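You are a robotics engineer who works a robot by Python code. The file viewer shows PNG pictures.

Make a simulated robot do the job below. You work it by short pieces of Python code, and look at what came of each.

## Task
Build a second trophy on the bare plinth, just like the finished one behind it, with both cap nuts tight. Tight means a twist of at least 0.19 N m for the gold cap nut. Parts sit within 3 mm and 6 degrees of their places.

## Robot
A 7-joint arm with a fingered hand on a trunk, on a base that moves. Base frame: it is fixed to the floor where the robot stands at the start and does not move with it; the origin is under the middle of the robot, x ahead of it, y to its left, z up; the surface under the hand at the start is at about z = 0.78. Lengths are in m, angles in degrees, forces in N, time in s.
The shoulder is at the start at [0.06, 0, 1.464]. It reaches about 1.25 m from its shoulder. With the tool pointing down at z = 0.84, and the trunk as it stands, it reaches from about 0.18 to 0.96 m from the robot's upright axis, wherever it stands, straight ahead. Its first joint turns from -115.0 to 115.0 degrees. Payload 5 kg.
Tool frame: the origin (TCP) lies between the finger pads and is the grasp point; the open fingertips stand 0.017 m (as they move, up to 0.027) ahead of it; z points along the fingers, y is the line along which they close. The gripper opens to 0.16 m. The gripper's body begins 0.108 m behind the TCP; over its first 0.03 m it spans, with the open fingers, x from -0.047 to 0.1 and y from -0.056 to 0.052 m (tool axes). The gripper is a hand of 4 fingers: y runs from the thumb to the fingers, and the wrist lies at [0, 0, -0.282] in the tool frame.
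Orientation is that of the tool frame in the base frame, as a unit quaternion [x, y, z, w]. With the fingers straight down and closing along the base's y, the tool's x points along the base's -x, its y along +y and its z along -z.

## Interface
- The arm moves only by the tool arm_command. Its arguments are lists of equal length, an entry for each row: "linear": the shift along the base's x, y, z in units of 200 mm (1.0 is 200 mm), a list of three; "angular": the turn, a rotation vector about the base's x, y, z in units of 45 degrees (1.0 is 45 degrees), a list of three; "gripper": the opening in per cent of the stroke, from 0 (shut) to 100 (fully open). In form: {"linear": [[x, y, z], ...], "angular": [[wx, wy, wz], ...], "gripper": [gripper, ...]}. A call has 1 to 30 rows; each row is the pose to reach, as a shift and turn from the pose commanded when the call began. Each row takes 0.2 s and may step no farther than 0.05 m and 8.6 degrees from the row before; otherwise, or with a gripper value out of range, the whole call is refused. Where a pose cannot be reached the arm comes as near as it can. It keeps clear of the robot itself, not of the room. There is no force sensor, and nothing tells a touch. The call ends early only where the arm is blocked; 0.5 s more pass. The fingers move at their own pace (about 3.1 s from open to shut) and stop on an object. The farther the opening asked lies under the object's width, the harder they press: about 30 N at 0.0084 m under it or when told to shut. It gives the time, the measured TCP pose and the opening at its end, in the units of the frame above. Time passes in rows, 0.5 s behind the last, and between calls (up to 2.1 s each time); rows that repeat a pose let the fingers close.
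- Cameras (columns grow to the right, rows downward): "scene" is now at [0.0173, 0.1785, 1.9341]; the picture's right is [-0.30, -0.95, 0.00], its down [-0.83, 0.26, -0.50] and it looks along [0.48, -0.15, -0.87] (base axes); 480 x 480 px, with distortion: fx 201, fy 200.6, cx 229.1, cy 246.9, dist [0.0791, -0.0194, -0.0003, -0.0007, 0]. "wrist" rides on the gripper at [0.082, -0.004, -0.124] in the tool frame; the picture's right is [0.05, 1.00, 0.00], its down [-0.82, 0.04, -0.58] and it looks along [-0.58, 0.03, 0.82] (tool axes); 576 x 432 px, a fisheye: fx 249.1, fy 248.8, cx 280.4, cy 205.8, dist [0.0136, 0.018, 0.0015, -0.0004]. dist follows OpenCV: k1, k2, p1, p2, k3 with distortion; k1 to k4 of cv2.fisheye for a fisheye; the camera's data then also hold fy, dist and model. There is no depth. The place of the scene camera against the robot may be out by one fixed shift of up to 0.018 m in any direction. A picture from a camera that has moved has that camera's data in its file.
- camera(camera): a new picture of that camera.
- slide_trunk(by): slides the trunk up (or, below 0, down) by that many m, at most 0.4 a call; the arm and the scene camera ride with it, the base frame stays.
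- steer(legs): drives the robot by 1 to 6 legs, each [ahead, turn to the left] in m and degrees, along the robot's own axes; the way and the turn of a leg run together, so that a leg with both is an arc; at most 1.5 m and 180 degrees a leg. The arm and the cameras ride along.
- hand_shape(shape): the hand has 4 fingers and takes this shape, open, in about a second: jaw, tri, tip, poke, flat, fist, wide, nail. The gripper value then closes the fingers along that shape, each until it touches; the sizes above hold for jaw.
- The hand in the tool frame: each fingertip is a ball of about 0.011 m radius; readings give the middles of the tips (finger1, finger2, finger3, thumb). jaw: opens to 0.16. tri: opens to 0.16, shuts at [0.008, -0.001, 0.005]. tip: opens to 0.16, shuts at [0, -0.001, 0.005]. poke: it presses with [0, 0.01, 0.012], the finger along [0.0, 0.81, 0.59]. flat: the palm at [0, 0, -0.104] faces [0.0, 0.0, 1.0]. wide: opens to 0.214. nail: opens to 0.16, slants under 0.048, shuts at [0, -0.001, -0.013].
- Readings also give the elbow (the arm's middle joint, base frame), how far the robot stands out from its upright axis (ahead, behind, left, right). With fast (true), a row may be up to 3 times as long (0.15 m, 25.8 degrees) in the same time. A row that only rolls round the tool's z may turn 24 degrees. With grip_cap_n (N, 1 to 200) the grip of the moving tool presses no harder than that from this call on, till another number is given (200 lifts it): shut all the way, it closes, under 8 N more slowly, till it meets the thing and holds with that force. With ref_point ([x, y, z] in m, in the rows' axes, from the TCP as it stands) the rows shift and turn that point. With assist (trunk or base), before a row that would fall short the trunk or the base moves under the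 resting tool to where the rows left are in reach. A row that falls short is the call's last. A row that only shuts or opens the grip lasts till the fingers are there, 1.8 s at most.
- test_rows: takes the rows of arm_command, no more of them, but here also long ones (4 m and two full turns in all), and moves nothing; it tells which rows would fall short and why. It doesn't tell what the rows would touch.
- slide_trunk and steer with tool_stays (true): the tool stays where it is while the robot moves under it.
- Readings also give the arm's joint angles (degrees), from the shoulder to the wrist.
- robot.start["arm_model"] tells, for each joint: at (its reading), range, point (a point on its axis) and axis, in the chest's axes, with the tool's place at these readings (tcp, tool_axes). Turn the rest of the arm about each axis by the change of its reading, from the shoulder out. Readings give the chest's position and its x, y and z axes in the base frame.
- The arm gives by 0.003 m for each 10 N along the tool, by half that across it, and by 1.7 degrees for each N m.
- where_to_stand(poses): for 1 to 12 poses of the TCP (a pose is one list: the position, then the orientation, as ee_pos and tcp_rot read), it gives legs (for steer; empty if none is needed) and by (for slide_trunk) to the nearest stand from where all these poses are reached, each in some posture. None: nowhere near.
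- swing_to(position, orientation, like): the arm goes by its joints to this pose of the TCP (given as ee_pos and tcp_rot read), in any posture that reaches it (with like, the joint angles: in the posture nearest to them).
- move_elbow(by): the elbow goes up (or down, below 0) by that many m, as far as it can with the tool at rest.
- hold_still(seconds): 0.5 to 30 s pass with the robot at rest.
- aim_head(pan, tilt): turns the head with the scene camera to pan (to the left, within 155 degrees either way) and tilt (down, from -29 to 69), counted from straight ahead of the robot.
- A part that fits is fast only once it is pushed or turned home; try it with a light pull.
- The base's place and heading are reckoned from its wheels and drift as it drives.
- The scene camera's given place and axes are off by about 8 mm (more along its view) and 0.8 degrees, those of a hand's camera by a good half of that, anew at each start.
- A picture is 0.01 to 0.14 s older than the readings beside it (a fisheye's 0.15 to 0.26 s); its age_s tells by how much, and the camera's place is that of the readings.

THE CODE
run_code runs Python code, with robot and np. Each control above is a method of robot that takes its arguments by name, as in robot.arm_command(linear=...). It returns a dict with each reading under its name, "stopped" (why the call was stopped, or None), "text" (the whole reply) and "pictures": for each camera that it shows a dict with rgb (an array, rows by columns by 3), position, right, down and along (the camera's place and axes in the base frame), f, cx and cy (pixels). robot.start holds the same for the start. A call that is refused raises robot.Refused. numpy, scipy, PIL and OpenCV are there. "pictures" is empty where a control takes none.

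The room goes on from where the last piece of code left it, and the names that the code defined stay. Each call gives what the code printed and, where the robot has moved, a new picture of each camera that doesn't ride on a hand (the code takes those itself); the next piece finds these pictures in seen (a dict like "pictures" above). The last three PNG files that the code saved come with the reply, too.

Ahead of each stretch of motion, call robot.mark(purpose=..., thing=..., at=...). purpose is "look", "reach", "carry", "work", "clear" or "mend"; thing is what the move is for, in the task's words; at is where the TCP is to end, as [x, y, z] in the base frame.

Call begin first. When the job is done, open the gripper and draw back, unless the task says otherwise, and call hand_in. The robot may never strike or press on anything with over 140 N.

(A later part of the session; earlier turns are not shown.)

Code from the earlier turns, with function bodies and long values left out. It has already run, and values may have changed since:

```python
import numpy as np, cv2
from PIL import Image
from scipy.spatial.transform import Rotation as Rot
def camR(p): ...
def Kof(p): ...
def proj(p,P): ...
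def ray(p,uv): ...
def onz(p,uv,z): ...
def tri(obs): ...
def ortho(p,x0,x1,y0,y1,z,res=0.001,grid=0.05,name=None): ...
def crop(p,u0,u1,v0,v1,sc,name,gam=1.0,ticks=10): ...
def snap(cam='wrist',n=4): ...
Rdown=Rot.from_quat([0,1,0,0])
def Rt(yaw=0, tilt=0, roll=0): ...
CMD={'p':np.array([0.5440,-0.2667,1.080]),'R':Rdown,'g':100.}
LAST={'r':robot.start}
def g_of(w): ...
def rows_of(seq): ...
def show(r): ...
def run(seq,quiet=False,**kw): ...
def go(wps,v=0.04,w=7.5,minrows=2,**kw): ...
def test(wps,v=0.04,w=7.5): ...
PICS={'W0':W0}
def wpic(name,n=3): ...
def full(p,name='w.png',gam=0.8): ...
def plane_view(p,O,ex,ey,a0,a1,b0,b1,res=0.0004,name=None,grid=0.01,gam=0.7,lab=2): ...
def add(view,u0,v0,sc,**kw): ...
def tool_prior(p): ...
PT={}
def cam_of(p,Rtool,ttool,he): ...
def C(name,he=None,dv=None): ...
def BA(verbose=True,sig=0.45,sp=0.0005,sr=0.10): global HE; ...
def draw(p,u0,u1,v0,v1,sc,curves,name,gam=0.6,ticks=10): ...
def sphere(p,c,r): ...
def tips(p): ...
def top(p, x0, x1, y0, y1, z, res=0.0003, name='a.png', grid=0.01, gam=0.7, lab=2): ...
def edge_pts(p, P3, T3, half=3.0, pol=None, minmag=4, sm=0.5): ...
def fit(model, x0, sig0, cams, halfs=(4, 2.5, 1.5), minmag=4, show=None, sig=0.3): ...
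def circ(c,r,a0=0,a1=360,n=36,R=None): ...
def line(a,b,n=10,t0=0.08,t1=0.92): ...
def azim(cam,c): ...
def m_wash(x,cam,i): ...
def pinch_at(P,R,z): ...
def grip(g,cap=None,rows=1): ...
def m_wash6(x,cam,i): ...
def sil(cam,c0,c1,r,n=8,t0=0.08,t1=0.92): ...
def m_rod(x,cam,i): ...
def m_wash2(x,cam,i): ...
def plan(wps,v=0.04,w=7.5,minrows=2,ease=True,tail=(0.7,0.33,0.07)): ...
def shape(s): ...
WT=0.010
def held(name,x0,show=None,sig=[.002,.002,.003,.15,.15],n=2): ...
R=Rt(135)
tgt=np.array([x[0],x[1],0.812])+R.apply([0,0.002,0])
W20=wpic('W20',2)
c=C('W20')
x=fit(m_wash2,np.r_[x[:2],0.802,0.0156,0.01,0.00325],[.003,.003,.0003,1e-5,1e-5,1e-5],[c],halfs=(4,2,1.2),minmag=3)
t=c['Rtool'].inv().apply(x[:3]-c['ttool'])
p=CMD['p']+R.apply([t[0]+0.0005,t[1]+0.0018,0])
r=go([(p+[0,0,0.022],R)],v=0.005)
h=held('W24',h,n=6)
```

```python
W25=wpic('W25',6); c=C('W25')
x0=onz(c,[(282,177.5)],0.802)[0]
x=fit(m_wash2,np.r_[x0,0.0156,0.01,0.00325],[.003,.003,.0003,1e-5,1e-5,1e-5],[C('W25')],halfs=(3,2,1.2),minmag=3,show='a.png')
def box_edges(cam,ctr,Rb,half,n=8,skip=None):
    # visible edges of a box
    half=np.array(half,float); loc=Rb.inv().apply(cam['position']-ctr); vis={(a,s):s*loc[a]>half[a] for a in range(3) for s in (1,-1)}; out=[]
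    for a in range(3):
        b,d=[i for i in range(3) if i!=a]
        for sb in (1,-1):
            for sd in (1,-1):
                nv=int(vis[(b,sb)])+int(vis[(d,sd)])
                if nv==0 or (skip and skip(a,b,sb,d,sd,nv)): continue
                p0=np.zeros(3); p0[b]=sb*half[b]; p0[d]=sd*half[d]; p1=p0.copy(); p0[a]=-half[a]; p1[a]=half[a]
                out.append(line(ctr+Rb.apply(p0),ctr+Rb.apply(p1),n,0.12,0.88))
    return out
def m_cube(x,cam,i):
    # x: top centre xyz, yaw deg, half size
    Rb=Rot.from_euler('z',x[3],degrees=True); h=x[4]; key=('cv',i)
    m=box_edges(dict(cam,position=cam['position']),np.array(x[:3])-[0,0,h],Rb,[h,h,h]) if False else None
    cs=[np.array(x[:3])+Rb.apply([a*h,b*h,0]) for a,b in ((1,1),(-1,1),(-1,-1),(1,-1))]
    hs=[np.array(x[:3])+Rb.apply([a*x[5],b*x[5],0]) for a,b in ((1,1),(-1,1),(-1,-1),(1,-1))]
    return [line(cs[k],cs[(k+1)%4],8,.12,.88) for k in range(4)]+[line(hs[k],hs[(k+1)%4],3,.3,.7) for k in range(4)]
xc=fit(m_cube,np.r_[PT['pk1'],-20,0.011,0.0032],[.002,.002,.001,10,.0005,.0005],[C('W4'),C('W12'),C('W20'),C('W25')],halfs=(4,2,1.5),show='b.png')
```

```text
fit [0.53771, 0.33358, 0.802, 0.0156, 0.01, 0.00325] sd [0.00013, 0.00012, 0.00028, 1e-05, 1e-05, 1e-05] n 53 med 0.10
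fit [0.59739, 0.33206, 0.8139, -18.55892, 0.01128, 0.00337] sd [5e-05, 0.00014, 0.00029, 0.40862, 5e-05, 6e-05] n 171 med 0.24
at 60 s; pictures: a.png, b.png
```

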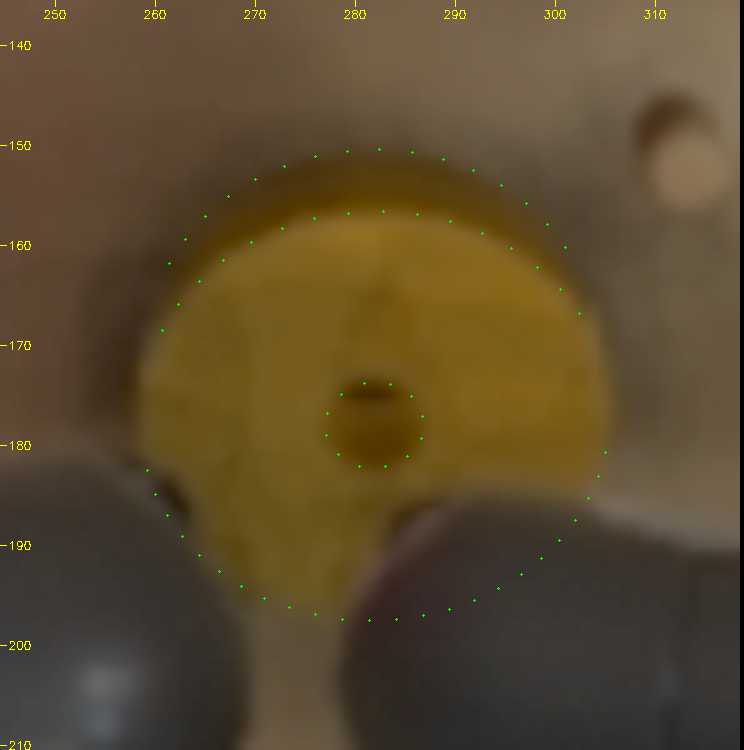

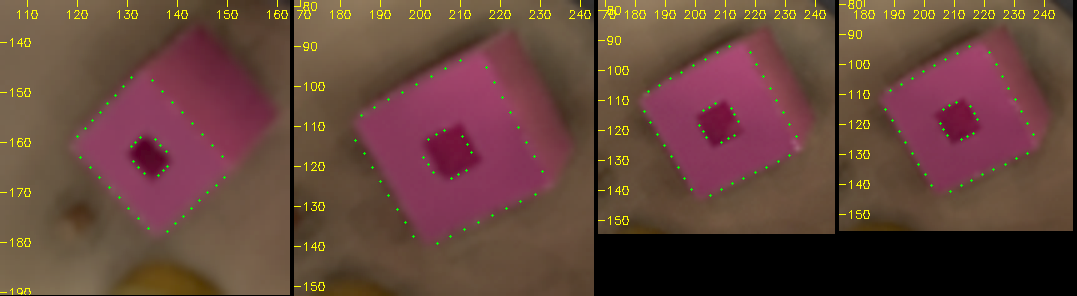

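```python
robot.mark(purpose='mend',thing='gold washer',at=[0.597,0.332,0.816])
R=Rt(135); p=np.array([x[0],x[1],0.7935])+R.apply([0,0.002,0])
r=run([(CMD['p'],R,g_of(0.036))]+[(a,b,g_of(0.036)) for a,b,c_ in plan([(p,R)],v=0.009)])
h=held('W26',[0,-0.002,-0.008,0,0],sig=[.002,.002,.002,.01,.01])
R2=Rt(127); q=np.array([xc[0],xc[1],0.8158])-R2.apply([h[0],-0.0026,0])
r=grip(0,12,rows=2)
r=go([(p+[0.002,0,0.022],R),(0.5*(p+q)*[1,1,0]+[0,0,0.823],Rt(131)),(q+[0,0,0.005],R2),(q,R2)],v=[0.012,0.02,0.02,0.006]); print(r['fingertips'])
wpic('W27',1); crop(C('W27'),200,360,140,250,7,'a.png',0.6)
r=grip(g_of(0.040))
wpic('W28',3); crop(C('W28'),200,360,140,250,7,'b.png',0.6)
h=fit(m_wash6,[0,-0.002,-0.008,0,0],[.003,.003,.002,.01,.01],[C('W28')],halfs=(4,2,1.5),minmag=2.5)
```

```text
t 62.5 pos [0.5352, 0.3309, 0.7945] err mm [-1.1 -1.3  1. ] rot err [-0.27  0.24 -0.28] open 0.0349 stopped None q [-20.1, 79.6, 17.1, 97.4, -78.0, 17.3, -124.0]
fit [0.00077, -0.00107, -0.00982, 0.00171, -0.0045] sd [0.00029, 0.0001, 0.00048, 0.00862, 0.00751] n 63 med 0.12
t 64.2 pos [0.5369, 0.3312, 0.795] err mm [ 0.6 -1.   1.5] rot err [-0.12  0.3  -0.28] open 0.0213 stopped None q [-20.0, 79.5, 17.2, 97.5, -77.9, 17.4, -124.1]
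[[0.0301, 0.1121, -0.0043], [0.0001, 0.0193, -0.0123], [-0.0301, 0.1142, -0.0065], [0.0004, -0.025, -0.0143]]
t 66.2 pos [0.5951, 0.3307, 0.8179] err mm [ 0.3 -0.4  2.1] rot err [-0.21  0.1   0.28] open 0.019 stopped None q [-13.7, 79.6, 22.7, 92.4, -69.2, 24.1, -131.8]
[[0.0299, 0.103, 0.0021], [0.0001, 0.0193, -0.0123], [-0.0303, 0.0959, 0.0039], [0.0001, -0.0247, -0.0135]]
t 68.1 pos [0.5942, 0.33, 0.8155] err mm [-0.6 -1.1 -0.3] rot err [-0.21  0.1   0.28] open 0.0396 stopped None q [-13.7, 79.8, 22.7, 92.3, -69.3, 24.0, -131.7]
[[0.0293, 0.1237, -0.0142], [0.0, 0.0299, -0.0119], [-0.0302, 0.1251, -0.015], [0.0002, -0.0326, -0.0139]]
fit [0.00137, -0.00242, -0.00947, -0.00117, -0.00158] sd [0.00029, 8e-05, 0.00049, 0.00852, 0.00736] n 65 med 0.13
at 68 s; pictures: scene, a.png, b.png
```

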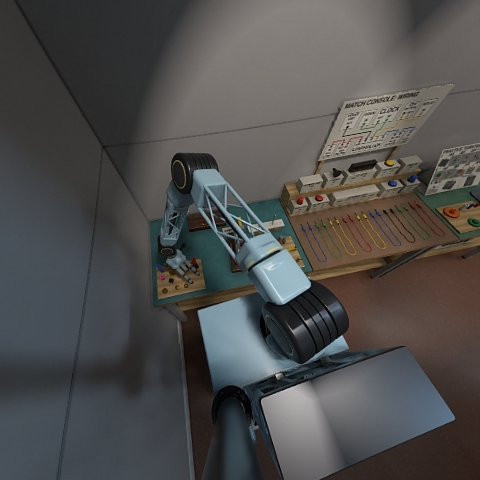

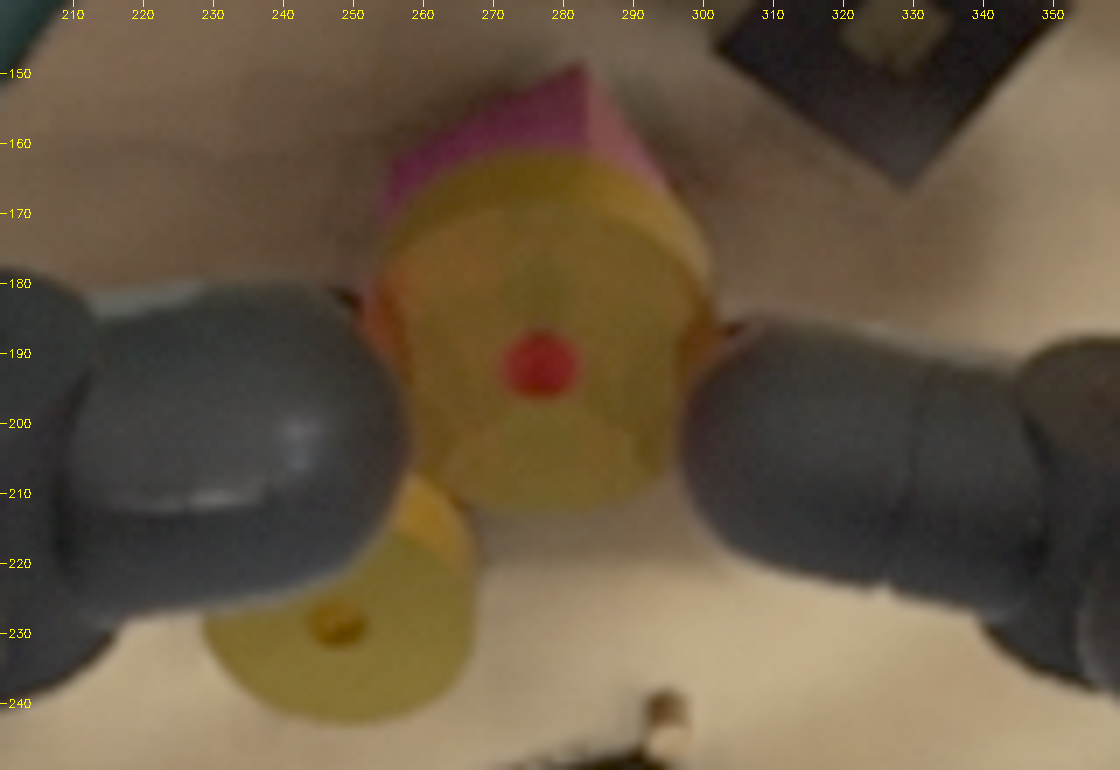

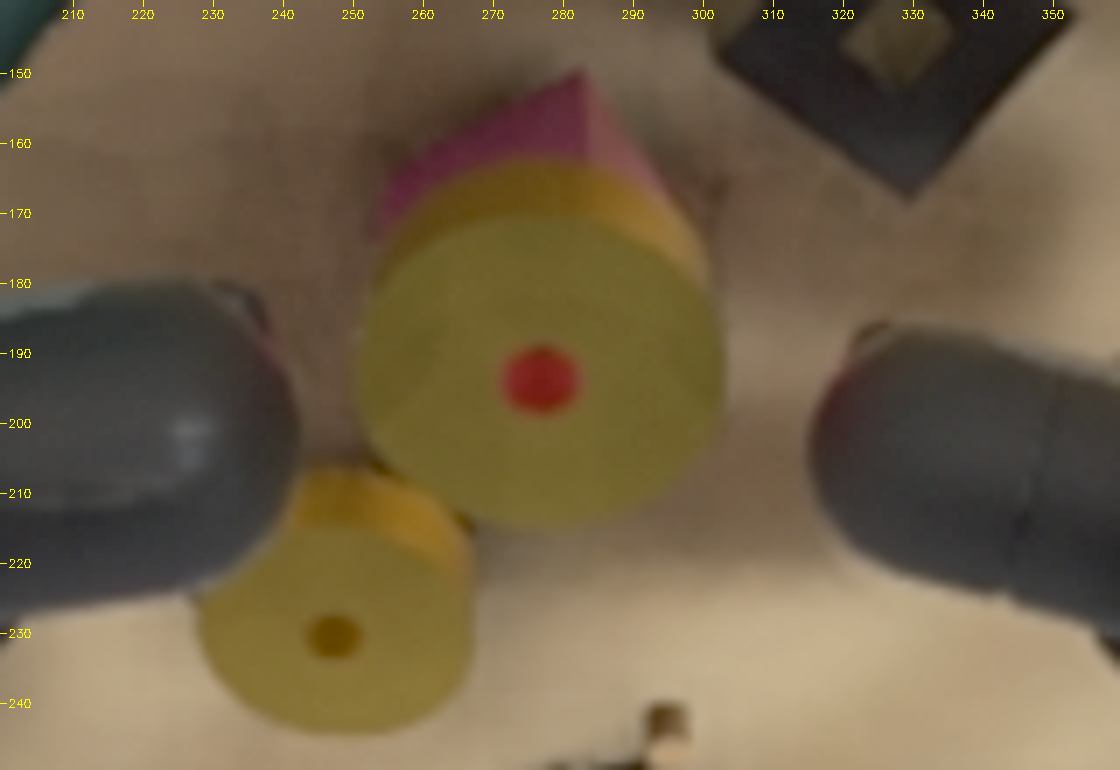

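```python
R=R2; p=CMD['p']+R.apply([h[0]-0.0002,0,0])+[0,0,-0.0118]
r=go([(p,R)],v=0.006)
def m_washS(x,cam,i):
    Rw=cam['Rtool']*Rot.from_rotvec([x[3],x[4],0])*Rdown.inv(); ctr=cam['ttool']+cam['Rtool'].apply(x[:3]); dn=Rw.apply([0,0,-WT])
    return [circ(ctr,0.0156,-70,70,24,Rw),circ(ctr,0.0156,115,245,18,Rw),circ(ctr+dn,0.0156,115,245,20,Rw),circ(ctr,0.0033,n=14,R=Rw)]
def held(name,x0,show=None,sig=[.002,.002,.003,.15,.15],n=2,m=None):
    wpic(name,n); return fit(m or m_washS,x0,sig,[C(name)],halfs=(3,2,1.5),minmag=2.5,show=show)
h=held('W29',[0,-0.002,-0.021,0,0],sig=[.002,.002,.002,.01,.01])
r=grip(0,6,rows=3)
h=held('W30',h); crop(C('W30'),210,350,160,250,8,'a.png',0.6)
r=go([(p+[0,0,0.004],R)],v=0.003); print(r['fingertips'])
h=held('W31',h); crop(C('W31'),210,350,160,250,8,'b.png',0.6)
r=robot.hold_still(seconds=3.0); LAST['r']=r; show(r); print(r['fingertips'])
h=held('W32',h); crop(C('W32'),210,350,160,250,8,'c.png',0.6)
```

```text
t 69.2 pos [0.595, 0.3308, 0.8032] err mm [-0.5  0.6 -0.8] rot err [-0.21  0.1   0.28] open 0.0396 stopped None q [-13.9, 81.0, 22.3, 91.2, -69.5, 23.7, -131.8]
fit [0.00013, -0.00284, -0.02017, -0.00177, 0.00206] sd [0.00026, 7e-05, 0.0004, 0.00775, 0.00703] n 72 med 0.14
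t 71.1 pos [0.5945, 0.331, 0.8037] err mm [-1.   0.8 -0.3] rot err [-0.31  0.15  0.28] open 0.0237 stopped None q [-13.9, 80.9, 22.4, 91.2, -69.4, 23.9, -131.9]
[[0.0299, 0.1055, -0.001], [-0.0002, 0.0212, -0.0127], [-0.0295, 0.1036, 0.0009], [-0.0007, -0.0261, -0.0148]]
fit [0.00031, -0.00194, -0.02124, -0.00202, -0.00474] sd [0.0003, 8e-05, 0.00046, 0.01348, 0.00934] n 72 med 0.16
t 72.0 pos [0.5945, 0.3297, 0.8073] err mm [-1.  -0.5 -0.7] rot err [-0.31  0.15  0.28] open 0.0238 stopped None q [-13.8, 80.6, 22.5, 91.5, -69.3, 23.9, -132.0]
[[0.0301, 0.1024, 0.0019], [-0.0002, 0.0212, -0.0127], [-0.0301, 0.094, 0.0042], [-0.0007, -0.0261, -0.0148]]
fit [0.00036, -0.00202, -0.02118, -0.00599, -0.00238] sd [0.00028, 8e-05, 0.00042, 0.01172, 0.00916] n 73 med 0.11
t 75.0 pos [0.5944, 0.3296, 0.8072] err mm [-1.1 -0.6 -0.8] rot err [-0.31  0.15  0.28] open 0.0238 stopped None q [-13.8, 80.6, 22.5, 91.5, -69.3, 23.9, -132.0]
[[0.0301, 0.0957, 0.0039], [-0.0002, 0.0212, -0.0127], [-0.0301, 0.094, 0.0042], [-0.0007, -0.0261, -0.0148]]
fit [0.00023, -0.00203, -0.02099, -0.0073, -0.0062] sd [0.00029, 8e-05, 0.00043, 0.01224, 0.00933] n 73 med 0.12
at 75 s; pictures: scene, a.png, b.png, c.png
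```

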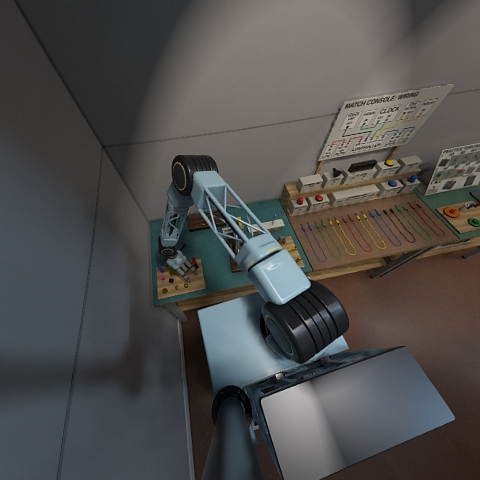

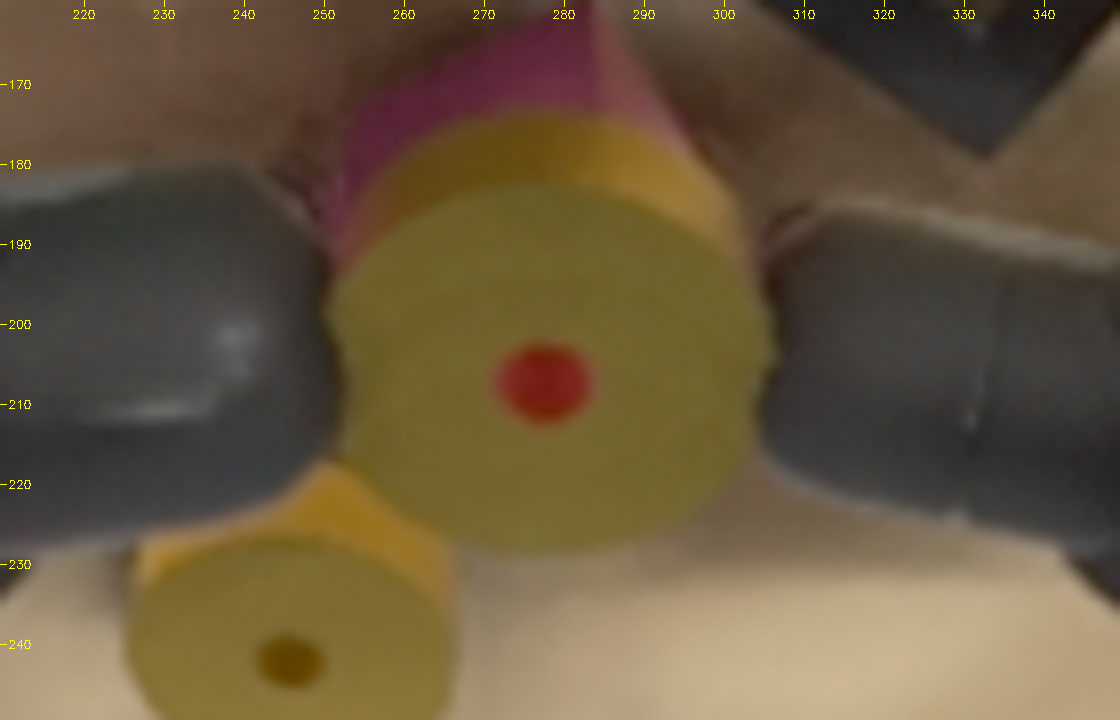

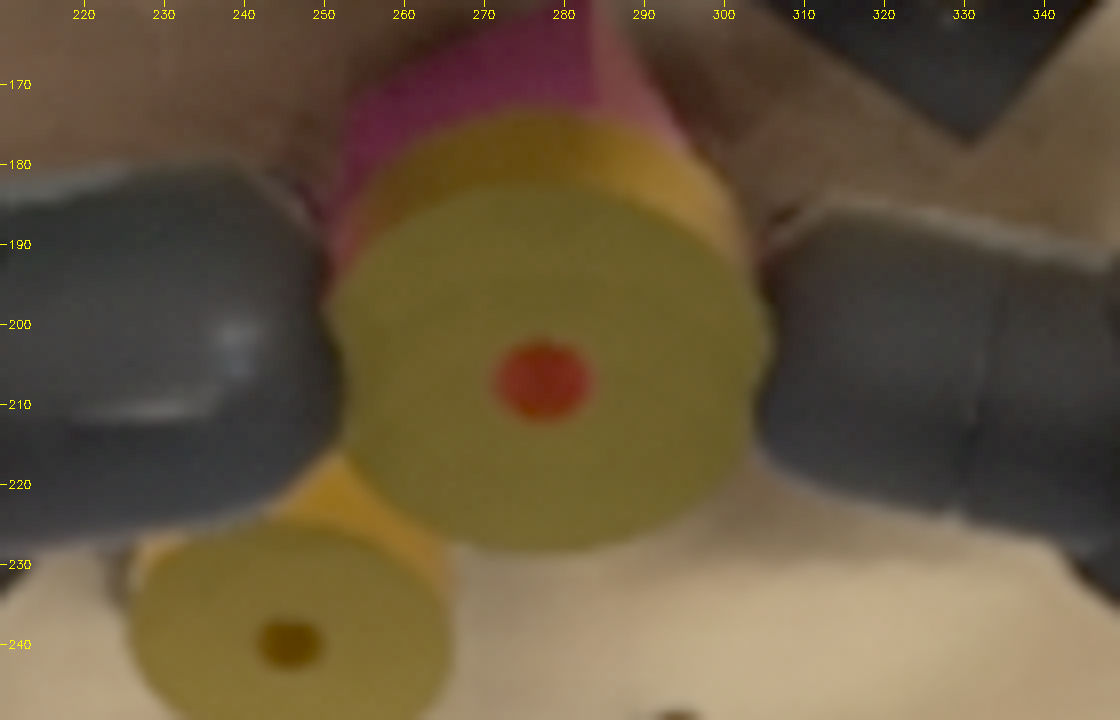

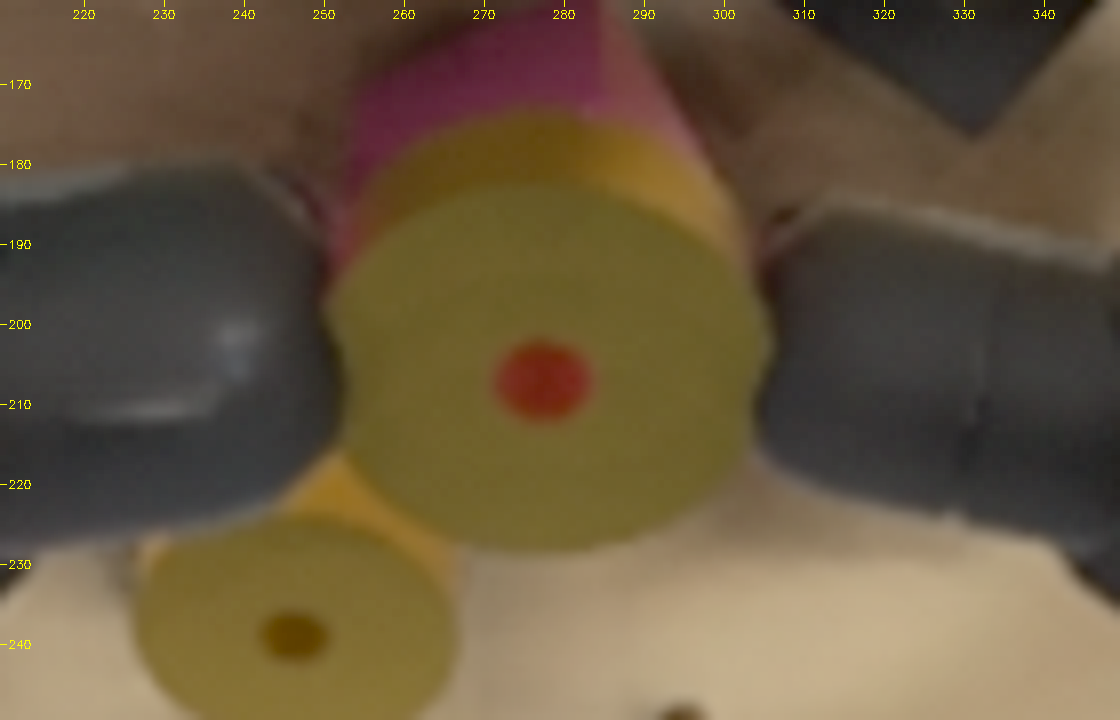

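```python
HW=h.copy()
tgt=np.array([0.9215,0.1932,0.958])
robot.mark(purpose='carry',thing='gold washer',at=[0.9215,0.1932,0.84])
r=go([([0.605,0.33,0.88],Rt(120)),([0.72,0.28,0.955],Rt(70)),(tgt+[-0.03,0.008,0.01],Rt(8)),(tgt,Rt(0))],v=[0.025,0.035,0.035,0.02]); print(r['fingertips'],r['stands out'])
h=held('W33',h,n=6); full(PICS['W33']); crop(C('W33'),200,360,60,240,6,'a.png',0.6)
```

```text
t 79.8 pos [0.9231, 0.1935, 0.9582] err mm [1.6 0.3 0.2] rot err [0.   0.   0.11] open 0.0238 stopped None q [-5.6, 82.2, 17.7, 48.2, -22.3, 52.2, -67.9]
[[0.0291, 0.0946, 0.0048], [-0.0002, 0.0212, -0.0127], [-0.0301, 0.094, 0.0042], [-0.0007, -0.0261, -0.0148]] [0.988, 0.31, 0.35, 0.35]
fit [-0.00017, -0.00201, -0.02033, 0.0014, -0.02128] sd [0.00026, 7e-05, 0.0004, 0.01194, 0.00922] n 73 med 0.08
at 80 s; pictures: scene, w.png, a.png
```

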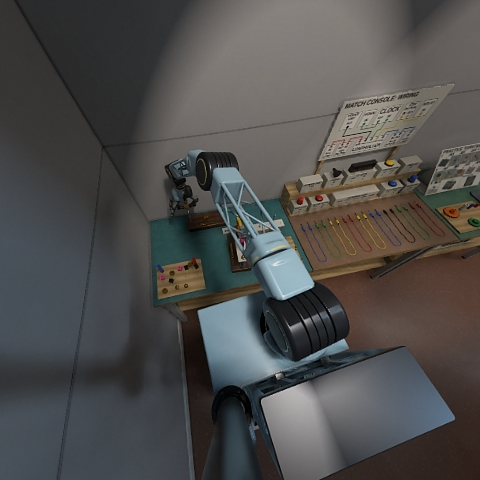

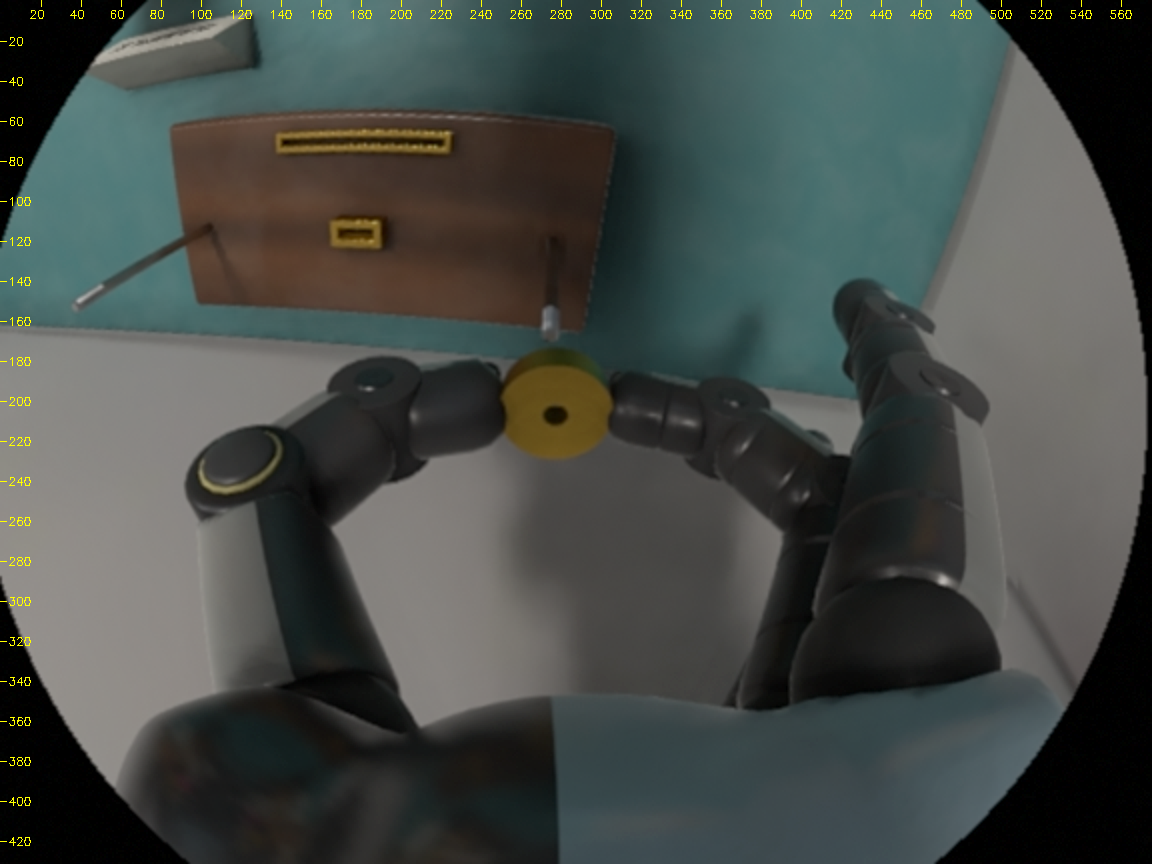

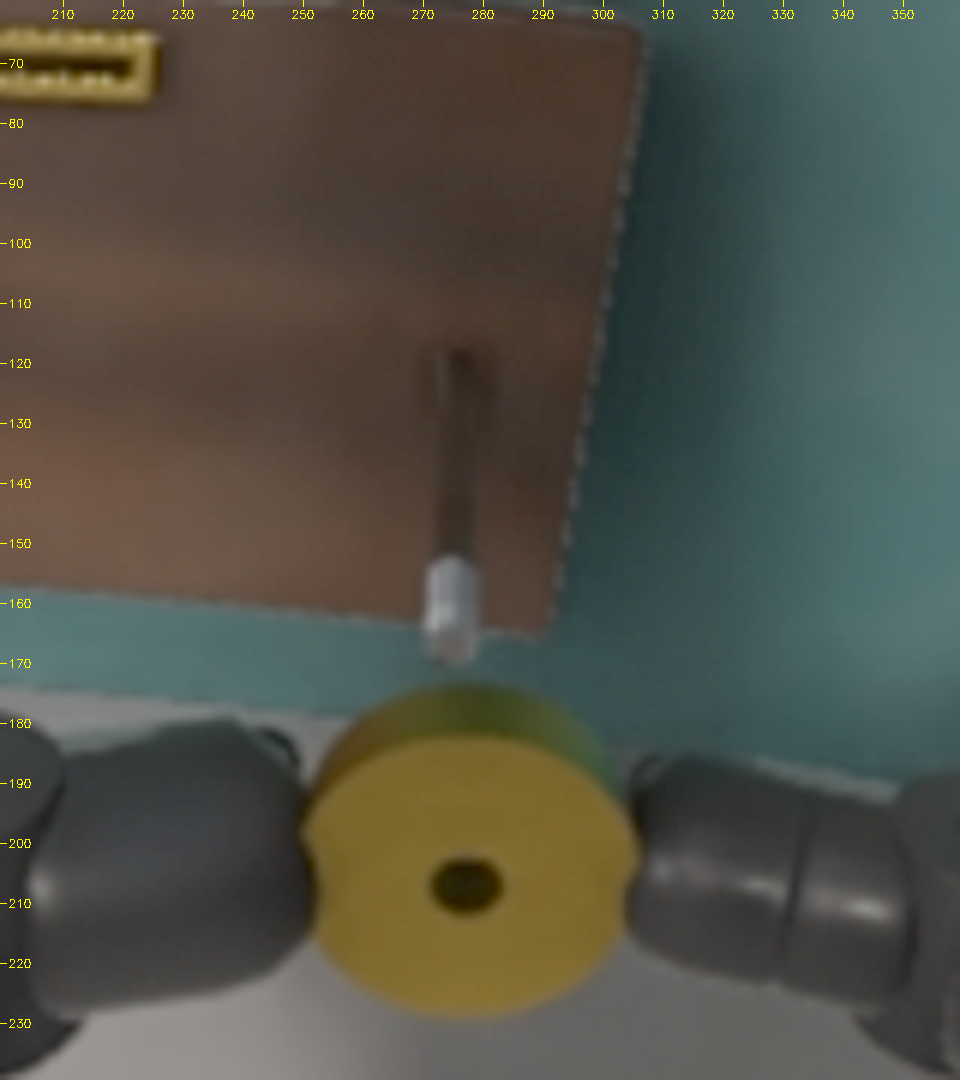

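```python
W33=wpic('W33',8)
def rect(O,Rb,a,b,z,ha,hb,n=(8,4)):
    # a along plinth x (depth), b along plinth y (length)
    cs=[O+Rb.apply([a+sa*ha,b+sb*hb,z]) for sa,sb in ((1,1),(-1,1),(-1,-1),(1,-1))]
    return [line(cs[k],cs[(k+1)%4],n[1] if k%2==0 else n[0],.15,.85) for k in range(4)]   # left, front, right, back
PN=['cx','cy','yaw','zt','hw','hl','rs','rz','rr','soz','soa','sob','sia','sib','slx','slz','sla','slb','sja','sjb','px','rr2']
PL0=np.array([0.9128,0.086,-4.4,0.8225,0.06,0.13,0.1053,0.9363,0.003,0.8354,0.008,0.015,0.003,0.010,-0.0485,0.8285,0.006,0.05,0.002,0.046,0.0,0.0025])
PS0=np.array([.002,.002,1,.002,.002,.002,.001,.002,.0005,.002,.001,.001,.001,.001,.002,.002,.001,.001,.001,.001,.002,.0005])
def plinth_parts(x,cam):
    d=dict(zip(PN,x)); O=np.array([d['cx'],d['cy'],0]); Rb=Rot.from_euler('z',d['yaw'],degrees=True); out={}
    e=rect(O,Rb,d['px'],0,d['zt'],d['hw'],d['hl'],(24,12)); out.update(pL=[e[0]],pF=[e[1]],pR=[e[2]],pB=[e[3]])
    out['so']=rect(O,Rb,0,0,d['soz'],d['soa'],d['sob'],(6,3)); out['si']=rect(O,Rb,0,0,d['soz'],d['sia'],d['sib'],(5,1))
    out['sl']=rect(O,Rb,d['slx'],0,d['slz'],d['sla'],d['slb'],(14,3)); out['sj']=rect(O,Rb,d['slx'],0,d['slz'],d['sja'],d['sjb'],(12,1))
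    for nm,s in (('L',1),('R',-1)):
        t=O+Rb.apply([0,s*d['rs'],d['rz']]); a=azim(cam,t)
        out['t'+nm]=sil(cam,t,t-[0,0,0.012],d['rr'],7)+[circ(t,d['rr'],a+110,a+250,6)]
        out['r'+nm]=sil(cam,t-[0,0,0.02],t-[0,0,0.10],d['rr2'],10)
    return out
def moved(cam,dv):
    q=dict(cam); Rr=Rot.from_rotvec(dv[3:]); q['ttool']=cam['ttool']+dv[:3]; q['Rtool']=Rr*cam['Rtool']; q['position']=q['ttool']+Rr.apply(cam['position']-cam['ttool'])
    for k in ('right','down','along'): q[k]=Rr.apply(cam[k])
    return q
def unmove(m,cam,dv):
    Ri=Rot.from_rotvec(dv[3:]).inv(); t=cam['ttool']; return [(Ri.apply(P-t-dv[:3])+t,Ri.apply(T)) for P,T in m]
def inview(cam,m,mask=None):
    return m
USE={'W33':['pL','pB','pR','pF','so','si','sl','sj','tL','tR','rL','rR'],'W11':['pL','pB','pF','so','si','sl','sj','tL'],'W1':['pL','pB','so','sl','tL'],'W2':['pR','pB','tR','rR']}
def joint_plinth(USE,x0,sig0,show=None,sp=0.0005,sr=0.1,halfs=(3,1.5,1.2)):
    names=list(USE); cams=[C(k) for k in names]; n=len(x0); keep={}
    def model(x,cam,i):
        pp=plinth_parts(x[:n],cam); m=[e for k in USE[names[i]] for e in pp[k]]
        P=np.vstack([a for a,b in m]); T=np.vstack([b for a,b in m])
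        if i not in keep:
            uv=proj(cam,P); keep[i]=(uv[:,0]>4)&(uv[:,0]<571)&(uv[:,1]>4)&(uv[:,1]<427)&(np.hypot(uv[:,0]-280,uv[:,1]-206)<283)
        return unmove([(P[keep[i]],T[keep[i]])],cam,x[n+6*i:n+6*i+6])
    x=fit(model,np.r_[x0,np.zeros(6*len(names))],np.r_[sig0,np.tile([sp]*3+[np.radians(sr)]*3,len(names))],cams,halfs=halfs,show=show)
    return x[:n],{k:x[n+6*i:n+6*i+6] for i,k in enumerate(names)}
PL,dvs=joint_plinth(USE,PL0,PS0)
print(dict(zip(PN,np.round(PL,5).tolist())))
for k,v in dvs.items(): print(k,np.round(v[:3]*1000,2),np.round(np.degrees(v[3:]),2))
def dots(cam,m,box,sc,name,gam=0.6):
    u0,u1,v0,v1=box; im=crop(cam,u0,u1,v0,v1,sc,None,gam)
    for q in proj(cam,np.vstack([a for a,b in m])): cv2.circle(im,tuple(np.round((q-[u0,v0]+.5)*sc).astype(int).tolist()),1,(0,255,0),-1)
    Image.fromarray(im).save(name)
c=moved(C('W33'),dvs['W33']); dots(c,[e for v in plinth_parts(PL,c).values() for e in v],(25,315,45,180),5,'a.png')
c1=moved(C('W11'),dvs['W11']); dots(c1,[e for v in plinth_parts(PL,c1).values() for e in v],(160,320,0,180),6,'b.png')
def rod(side,PLx=None):
    d=dict(zip(PN,PL if PLx is None else PLx)); return np.array([d['cx'],d['cy'],0])+Rot.from_euler('z',d['yaw'],degrees=True).apply([0,(1 if side=='L' else -1)*d['rs'],d['rz']])
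print('rod',rod('L'),'in tool',c['Rtool'].inv().apply(rod('L')-c['ttool']),'tool',c['ttool'],np.degrees((c['Rtool']*Rdown.inv()).as_rotvec()))
```

```text
fit [0.91247, 0.08522, -4.25592, 0.82034, 0.05828, 0.13113, 0.10527, 0.9354, 0.00253, 0.83783, 0.00761, 0.01463, 0.00305, 0.01037, -0.04936, 0.83076, 0.00553, 0.04885, 0.00211, 0.04588, -0.00306, 0.00268, 0.00104, 0.00018, -0.00021, 0.00033, -0.00197, 0.00072, -0.00083, -6e-05, -0.0001, -0.00056, 0.00048, -0.00054, -9e-05, 6e-05, 0.00012, 0.00108, 0.00019, 0.00032, -9e-05, -0.00013, 8e-05, -0.00055, 0.00016, -0.00049] sd [0.00042, 0.00037, 0.09082, 0.00078, 0.00024, 0.00038, 0.00031, 0.00054, 9e-05, 0.00075, 0.00012, 0.00019, 0.00013, 0.00029, 0.00019, 0.00075, 8e-05, 0.00028, 9e-05, 0.00058, 0.00024, 8e-05, 0.00036, 0.00037, 0.00038, 0.00133, 0.00134, 0.00146, 0.00037, 0.00036, 0.00041, 0.00151, 0.00154, 0.0015, 0.00046, 0.00045, 0.00048, 0.00131, 0.00104, 0.00136, 0.00046, 0.00045, 0.00044, 0.00154, 0.00136, 0.00142] n 502 med 0.16
{'cx': 0.91247, 'cy': 0.08522, 'yaw': -4.25592, 'zt': 0.82034, 'hw': 0.05828, 'hl': 0.13113, 'rs': 0.10527, 'rz': 0.9354, 'rr': 0.00253, 'soz': 0.83783, 'soa': 0.00761, 'sob': 0.01463, 'sia': 0.00305, 'sib': 0.01037, 'slx': -0.04936, 'slz': 0.83076, 'sla': 0.00553, 'slb': 0.04885, 'sja': 0.00211, 'sjb': 0.04588, 'px': -0.00306, 'rr2': 0.00268}
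W33 [ 1.04  0.18 -0.21] [ 0.02 -0.11  0.04]
W11 [-0.83 -0.06 -0.1 ] [-0.03  0.03 -0.03]
W1 [-0.09  0.06  0.12] [0.06 0.01 0.02]
W2 [-0.09 -0.13  0.08] [-0.03  0.01 -0.03]
rod [0.9203 0.1902 0.9354] in tool [ 0.0033 -0.0038  0.0226] tool [0.9236 0.194  0.958 ] [ 0.0214 -0.084   0.1647]
at 80 s; pictures: a.png, b.png
```

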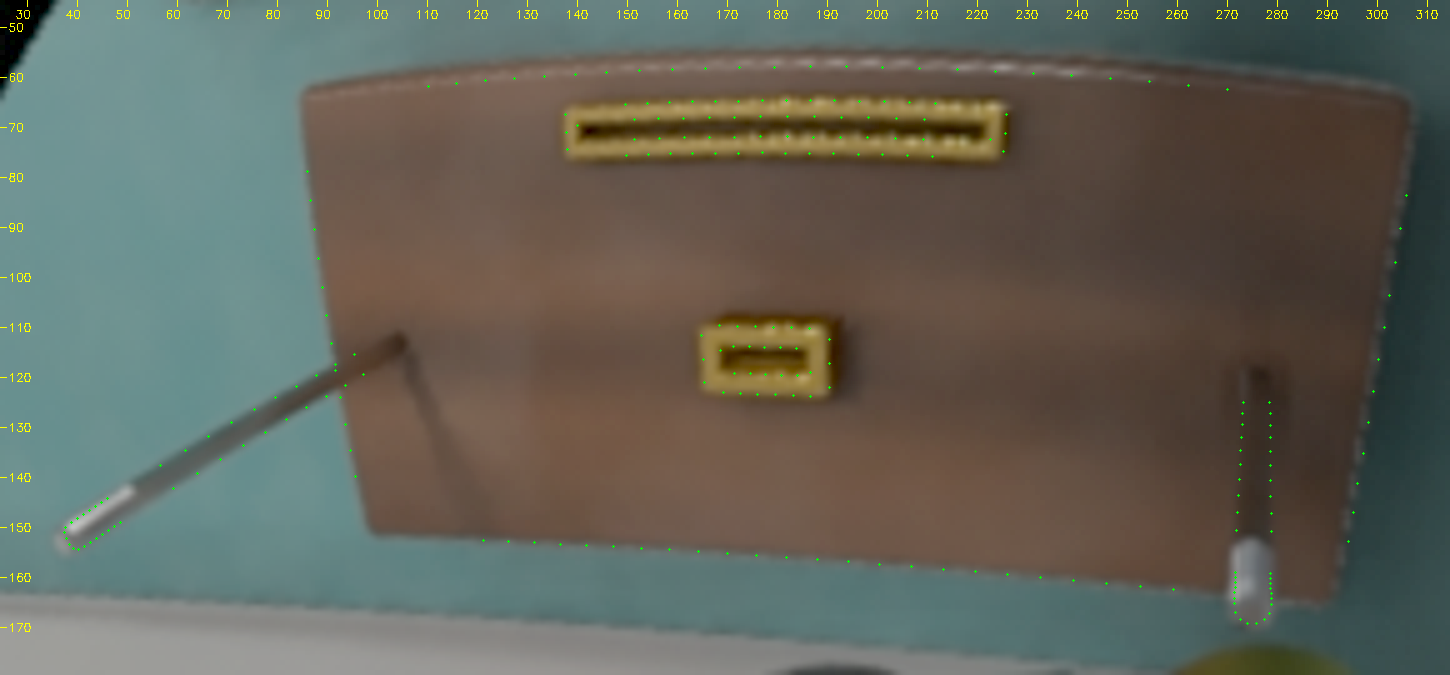

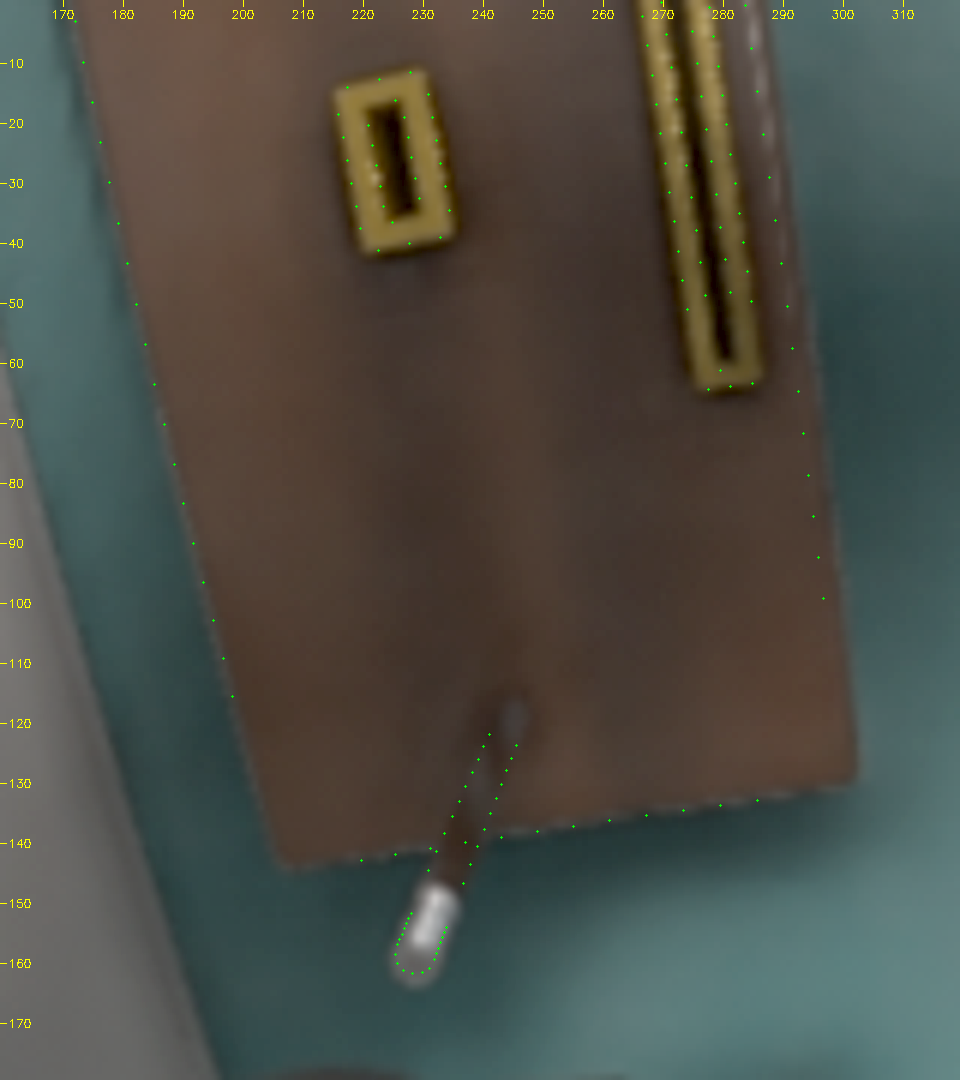

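```python
c=C('W33'); 
for z in (0.9355,0.9365): P=onz(c,[(275.0,166.4)],z)[0]; print(z,P,c['Rtool'].inv().apply(P-c['ttool']))
for z in (0.822,0.824): P=onz(c,[(276.0,120.2)],z)[0]; print(z,P,c['Rtool'].inv().apply(P-c['ttool']))
print(tri([(C('W33'),(275.0,166.4)),(C('W11'),(228.6,159.9))]))
crop(c,25,125,100,165,12,'a.png',0.7,5); crop(c,130,235,50,130,12,'b.png',0.7,5); crop(c,255,315,105,180,14,'c.png',0.6,5);
```

```text
0.9355 [0.9196 0.1901 0.9355] [ 0.0029 -0.0037  0.0227]
0.9365 [0.9191 0.1901 0.9365] [ 0.0034 -0.0037  0.0217]
0.822 [0.9197 0.1902 0.822 ] [ 0.0028 -0.0036  0.1362]
0.824 [0.9191 0.1902 0.824 ] [ 0.0034 -0.0037  0.1342]
(array([0.9203, 0.1905, 0.9361]), [1.3938939329524556, 1.2746906259596107])
at 80 s; pictures: a.png, b.png, c.png
```

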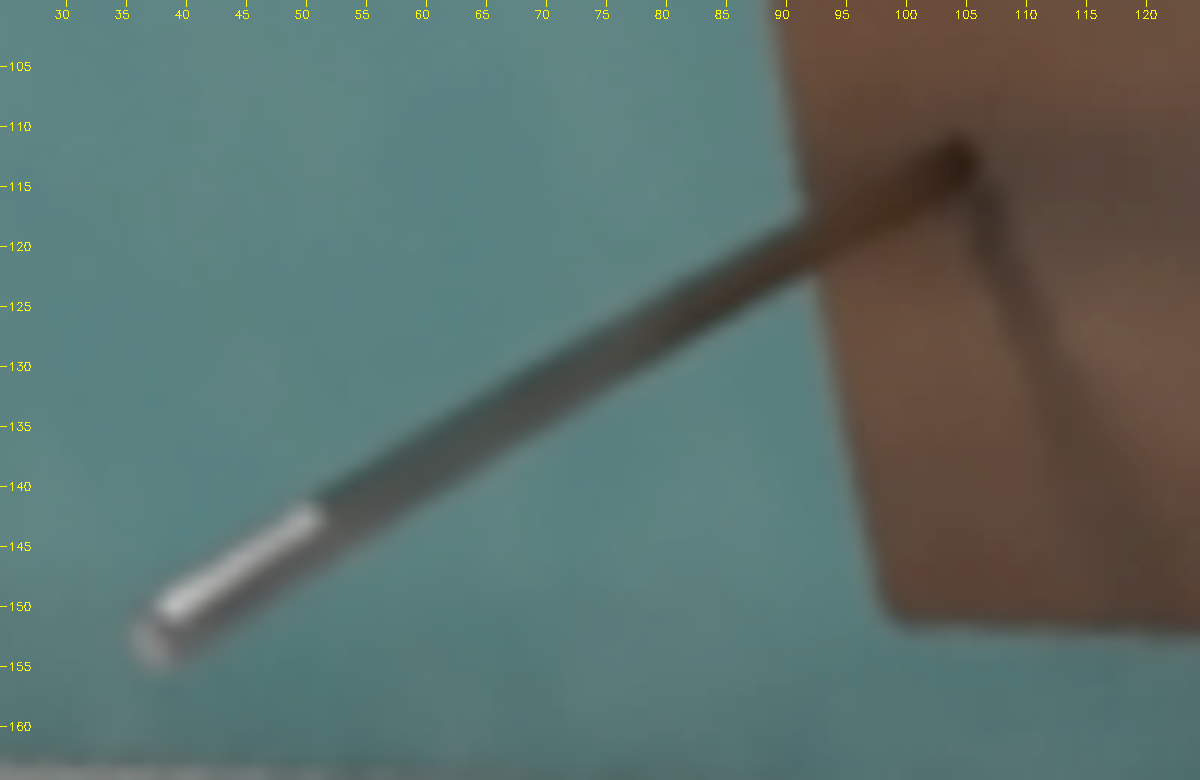

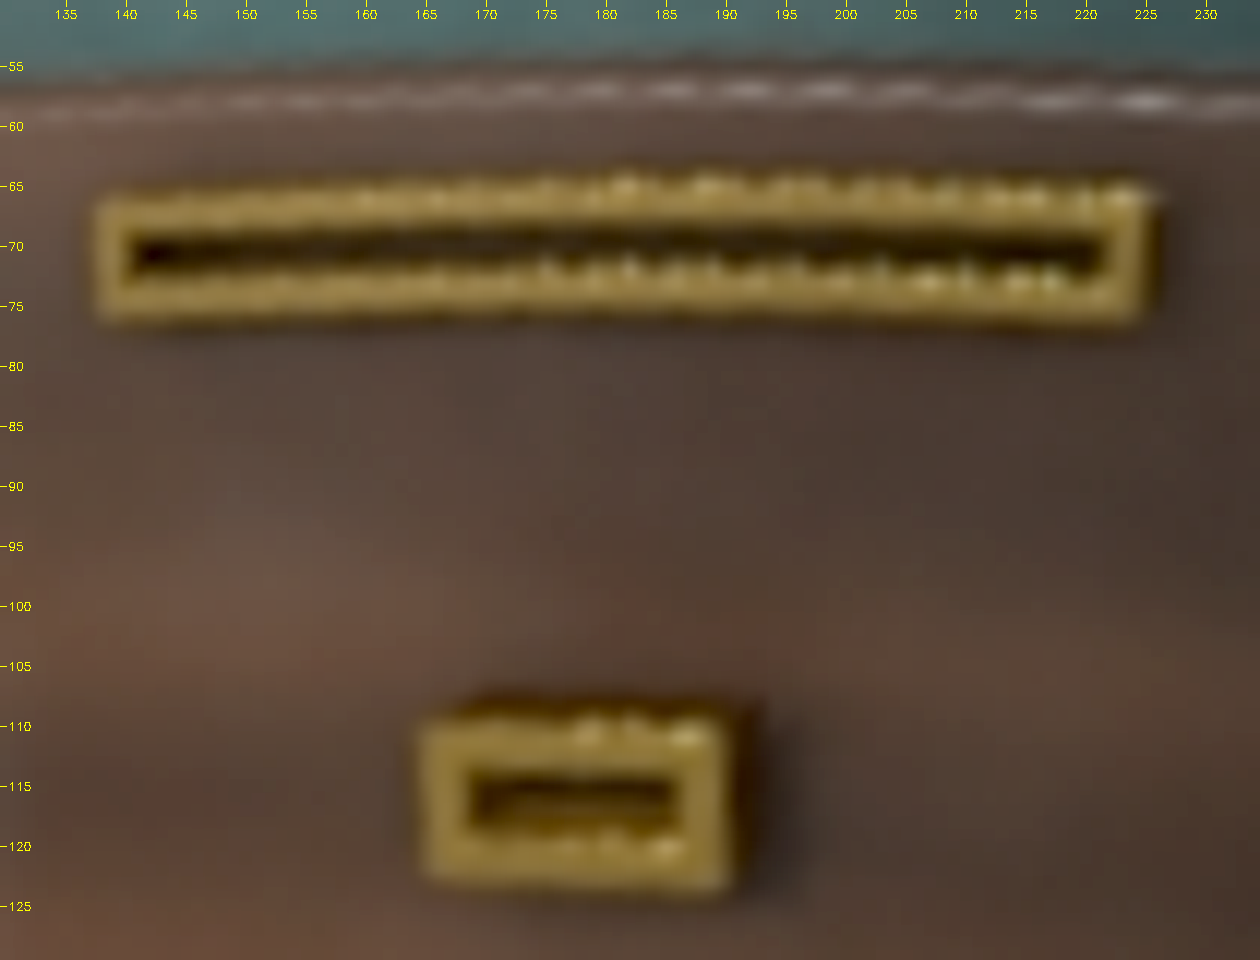

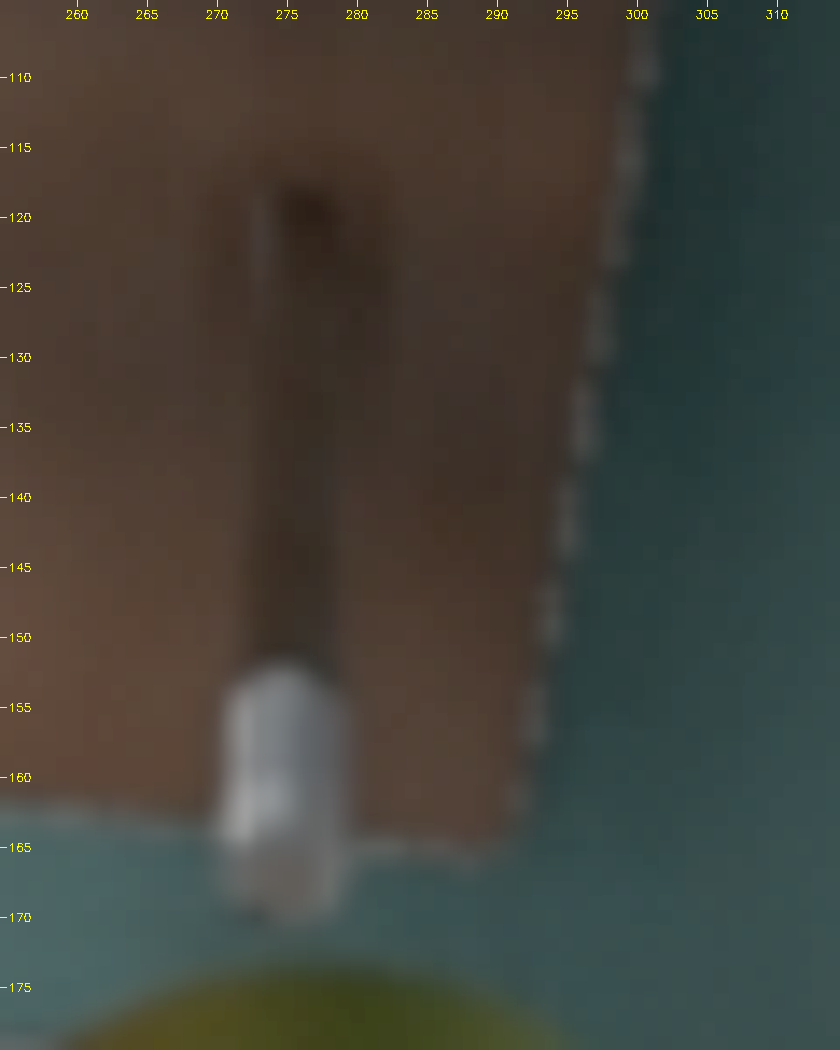

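```python
def locate(name,use=('pL','pB','pR','so','si','sl','sj'),sp=0.0015,sr=0.12,box=None,halfs=(4,2,1.2),mask=None):
    cam=C(name); keep={}
    def model(x,cam,i):
        pp=plinth_parts(PL,cam); m=[e for k in use for e in pp[k]]; P=np.vstack([a for a,b in m]); T=np.vstack([b for a,b in m])
        if i not in keep:
            uv=proj(cam,P); keep[i]=(uv[:,0]>4)&(uv[:,0]<571)&(uv[:,1]>4)&(uv[:,1]<427)&(np.hypot(uv[:,0]-280,uv[:,1]-206)<283)&(mask or handfree)(uv)
        return unmove([(P[keep[i]],T[keep[i]])],cam,x)
    dv=fit(model,np.zeros(6),[sp]*3+[np.radians(sr)]*3,[cam],halfs=halfs); c=moved(cam,dv); PICS[name]['loc']=c
    if box: dots(c,[e for v in plinth_parts(PL,c).values() for e in v],box,4,'loc.png')
    return c
def handfree(uv): return ~(((uv[:,1]>168)&(uv[:,0]>150))|((uv[:,1]>205)&(uv[:,0]>85))|((uv[:,1]>135)&(uv[:,0]>405)))
def intool(c,P): return c['Rtool'].inv().apply(np.array(P)-c['ttool'])
c=locate('W33'); print(intool(c,rod('L')))
RODOFF={'L':c['ttool']+c['Rtool'].apply([0.0032,-0.0037,0.022])-rod('L')}; print(RODOFF)
robot.mark(purpose='carry',thing='gold washer',at=[0.9183,0.1915,0.84])
r=go([(CMD['p']+[-0.0032,-0.0017,-0.012],None),(CMD['p']+[-0.0032,-0.0017,-0.0295],None)],v=0.01)
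h=held('W34',h,n=4); c=locate('W34',box=(0,340,30,240)); print(intool(c,rod('L')+RODOFF['L']),c['ttool'])
```

```text
fit [0.00137, 0.00036, -0.0003, -0.00039, -0.0007, -0.00056] sd [0.00029, 0.00029, 0.00036, 0.00164, 0.00181, 0.00149] n 138 med 0.11
[ 0.0036 -0.004   0.0225]
{'L': array([0.0004, 0.0003, 0.0005])}
t 81.2 pos [0.9197, 0.1902, 0.929] err mm [ 1.4 -1.3  0.5] rot err [0.   0.   0.11] open 0.0238 stopped None q [-5.7, 84.5, 17.3, 47.0, -22.5, 50.9, -68.2]
fit [-5e-05, -0.00201, -0.02047, 0.00249, -0.01894] sd [0.00026, 7e-05, 0.0004, 0.01154, 0.00911] n 74 med 0.10
fit [0.00146, 0.00172, 0.00045, 0.00074, 0.00015, -0.00137] sd [0.00025, 0.00025, 0.00036, 0.00165, 0.00192, 0.00158] n 120 med 0.12
[-0.0007 -0.0024 -0.0068] [0.92   0.1928 0.929 ]
at 81 s; pictures: scene, loc.png
```

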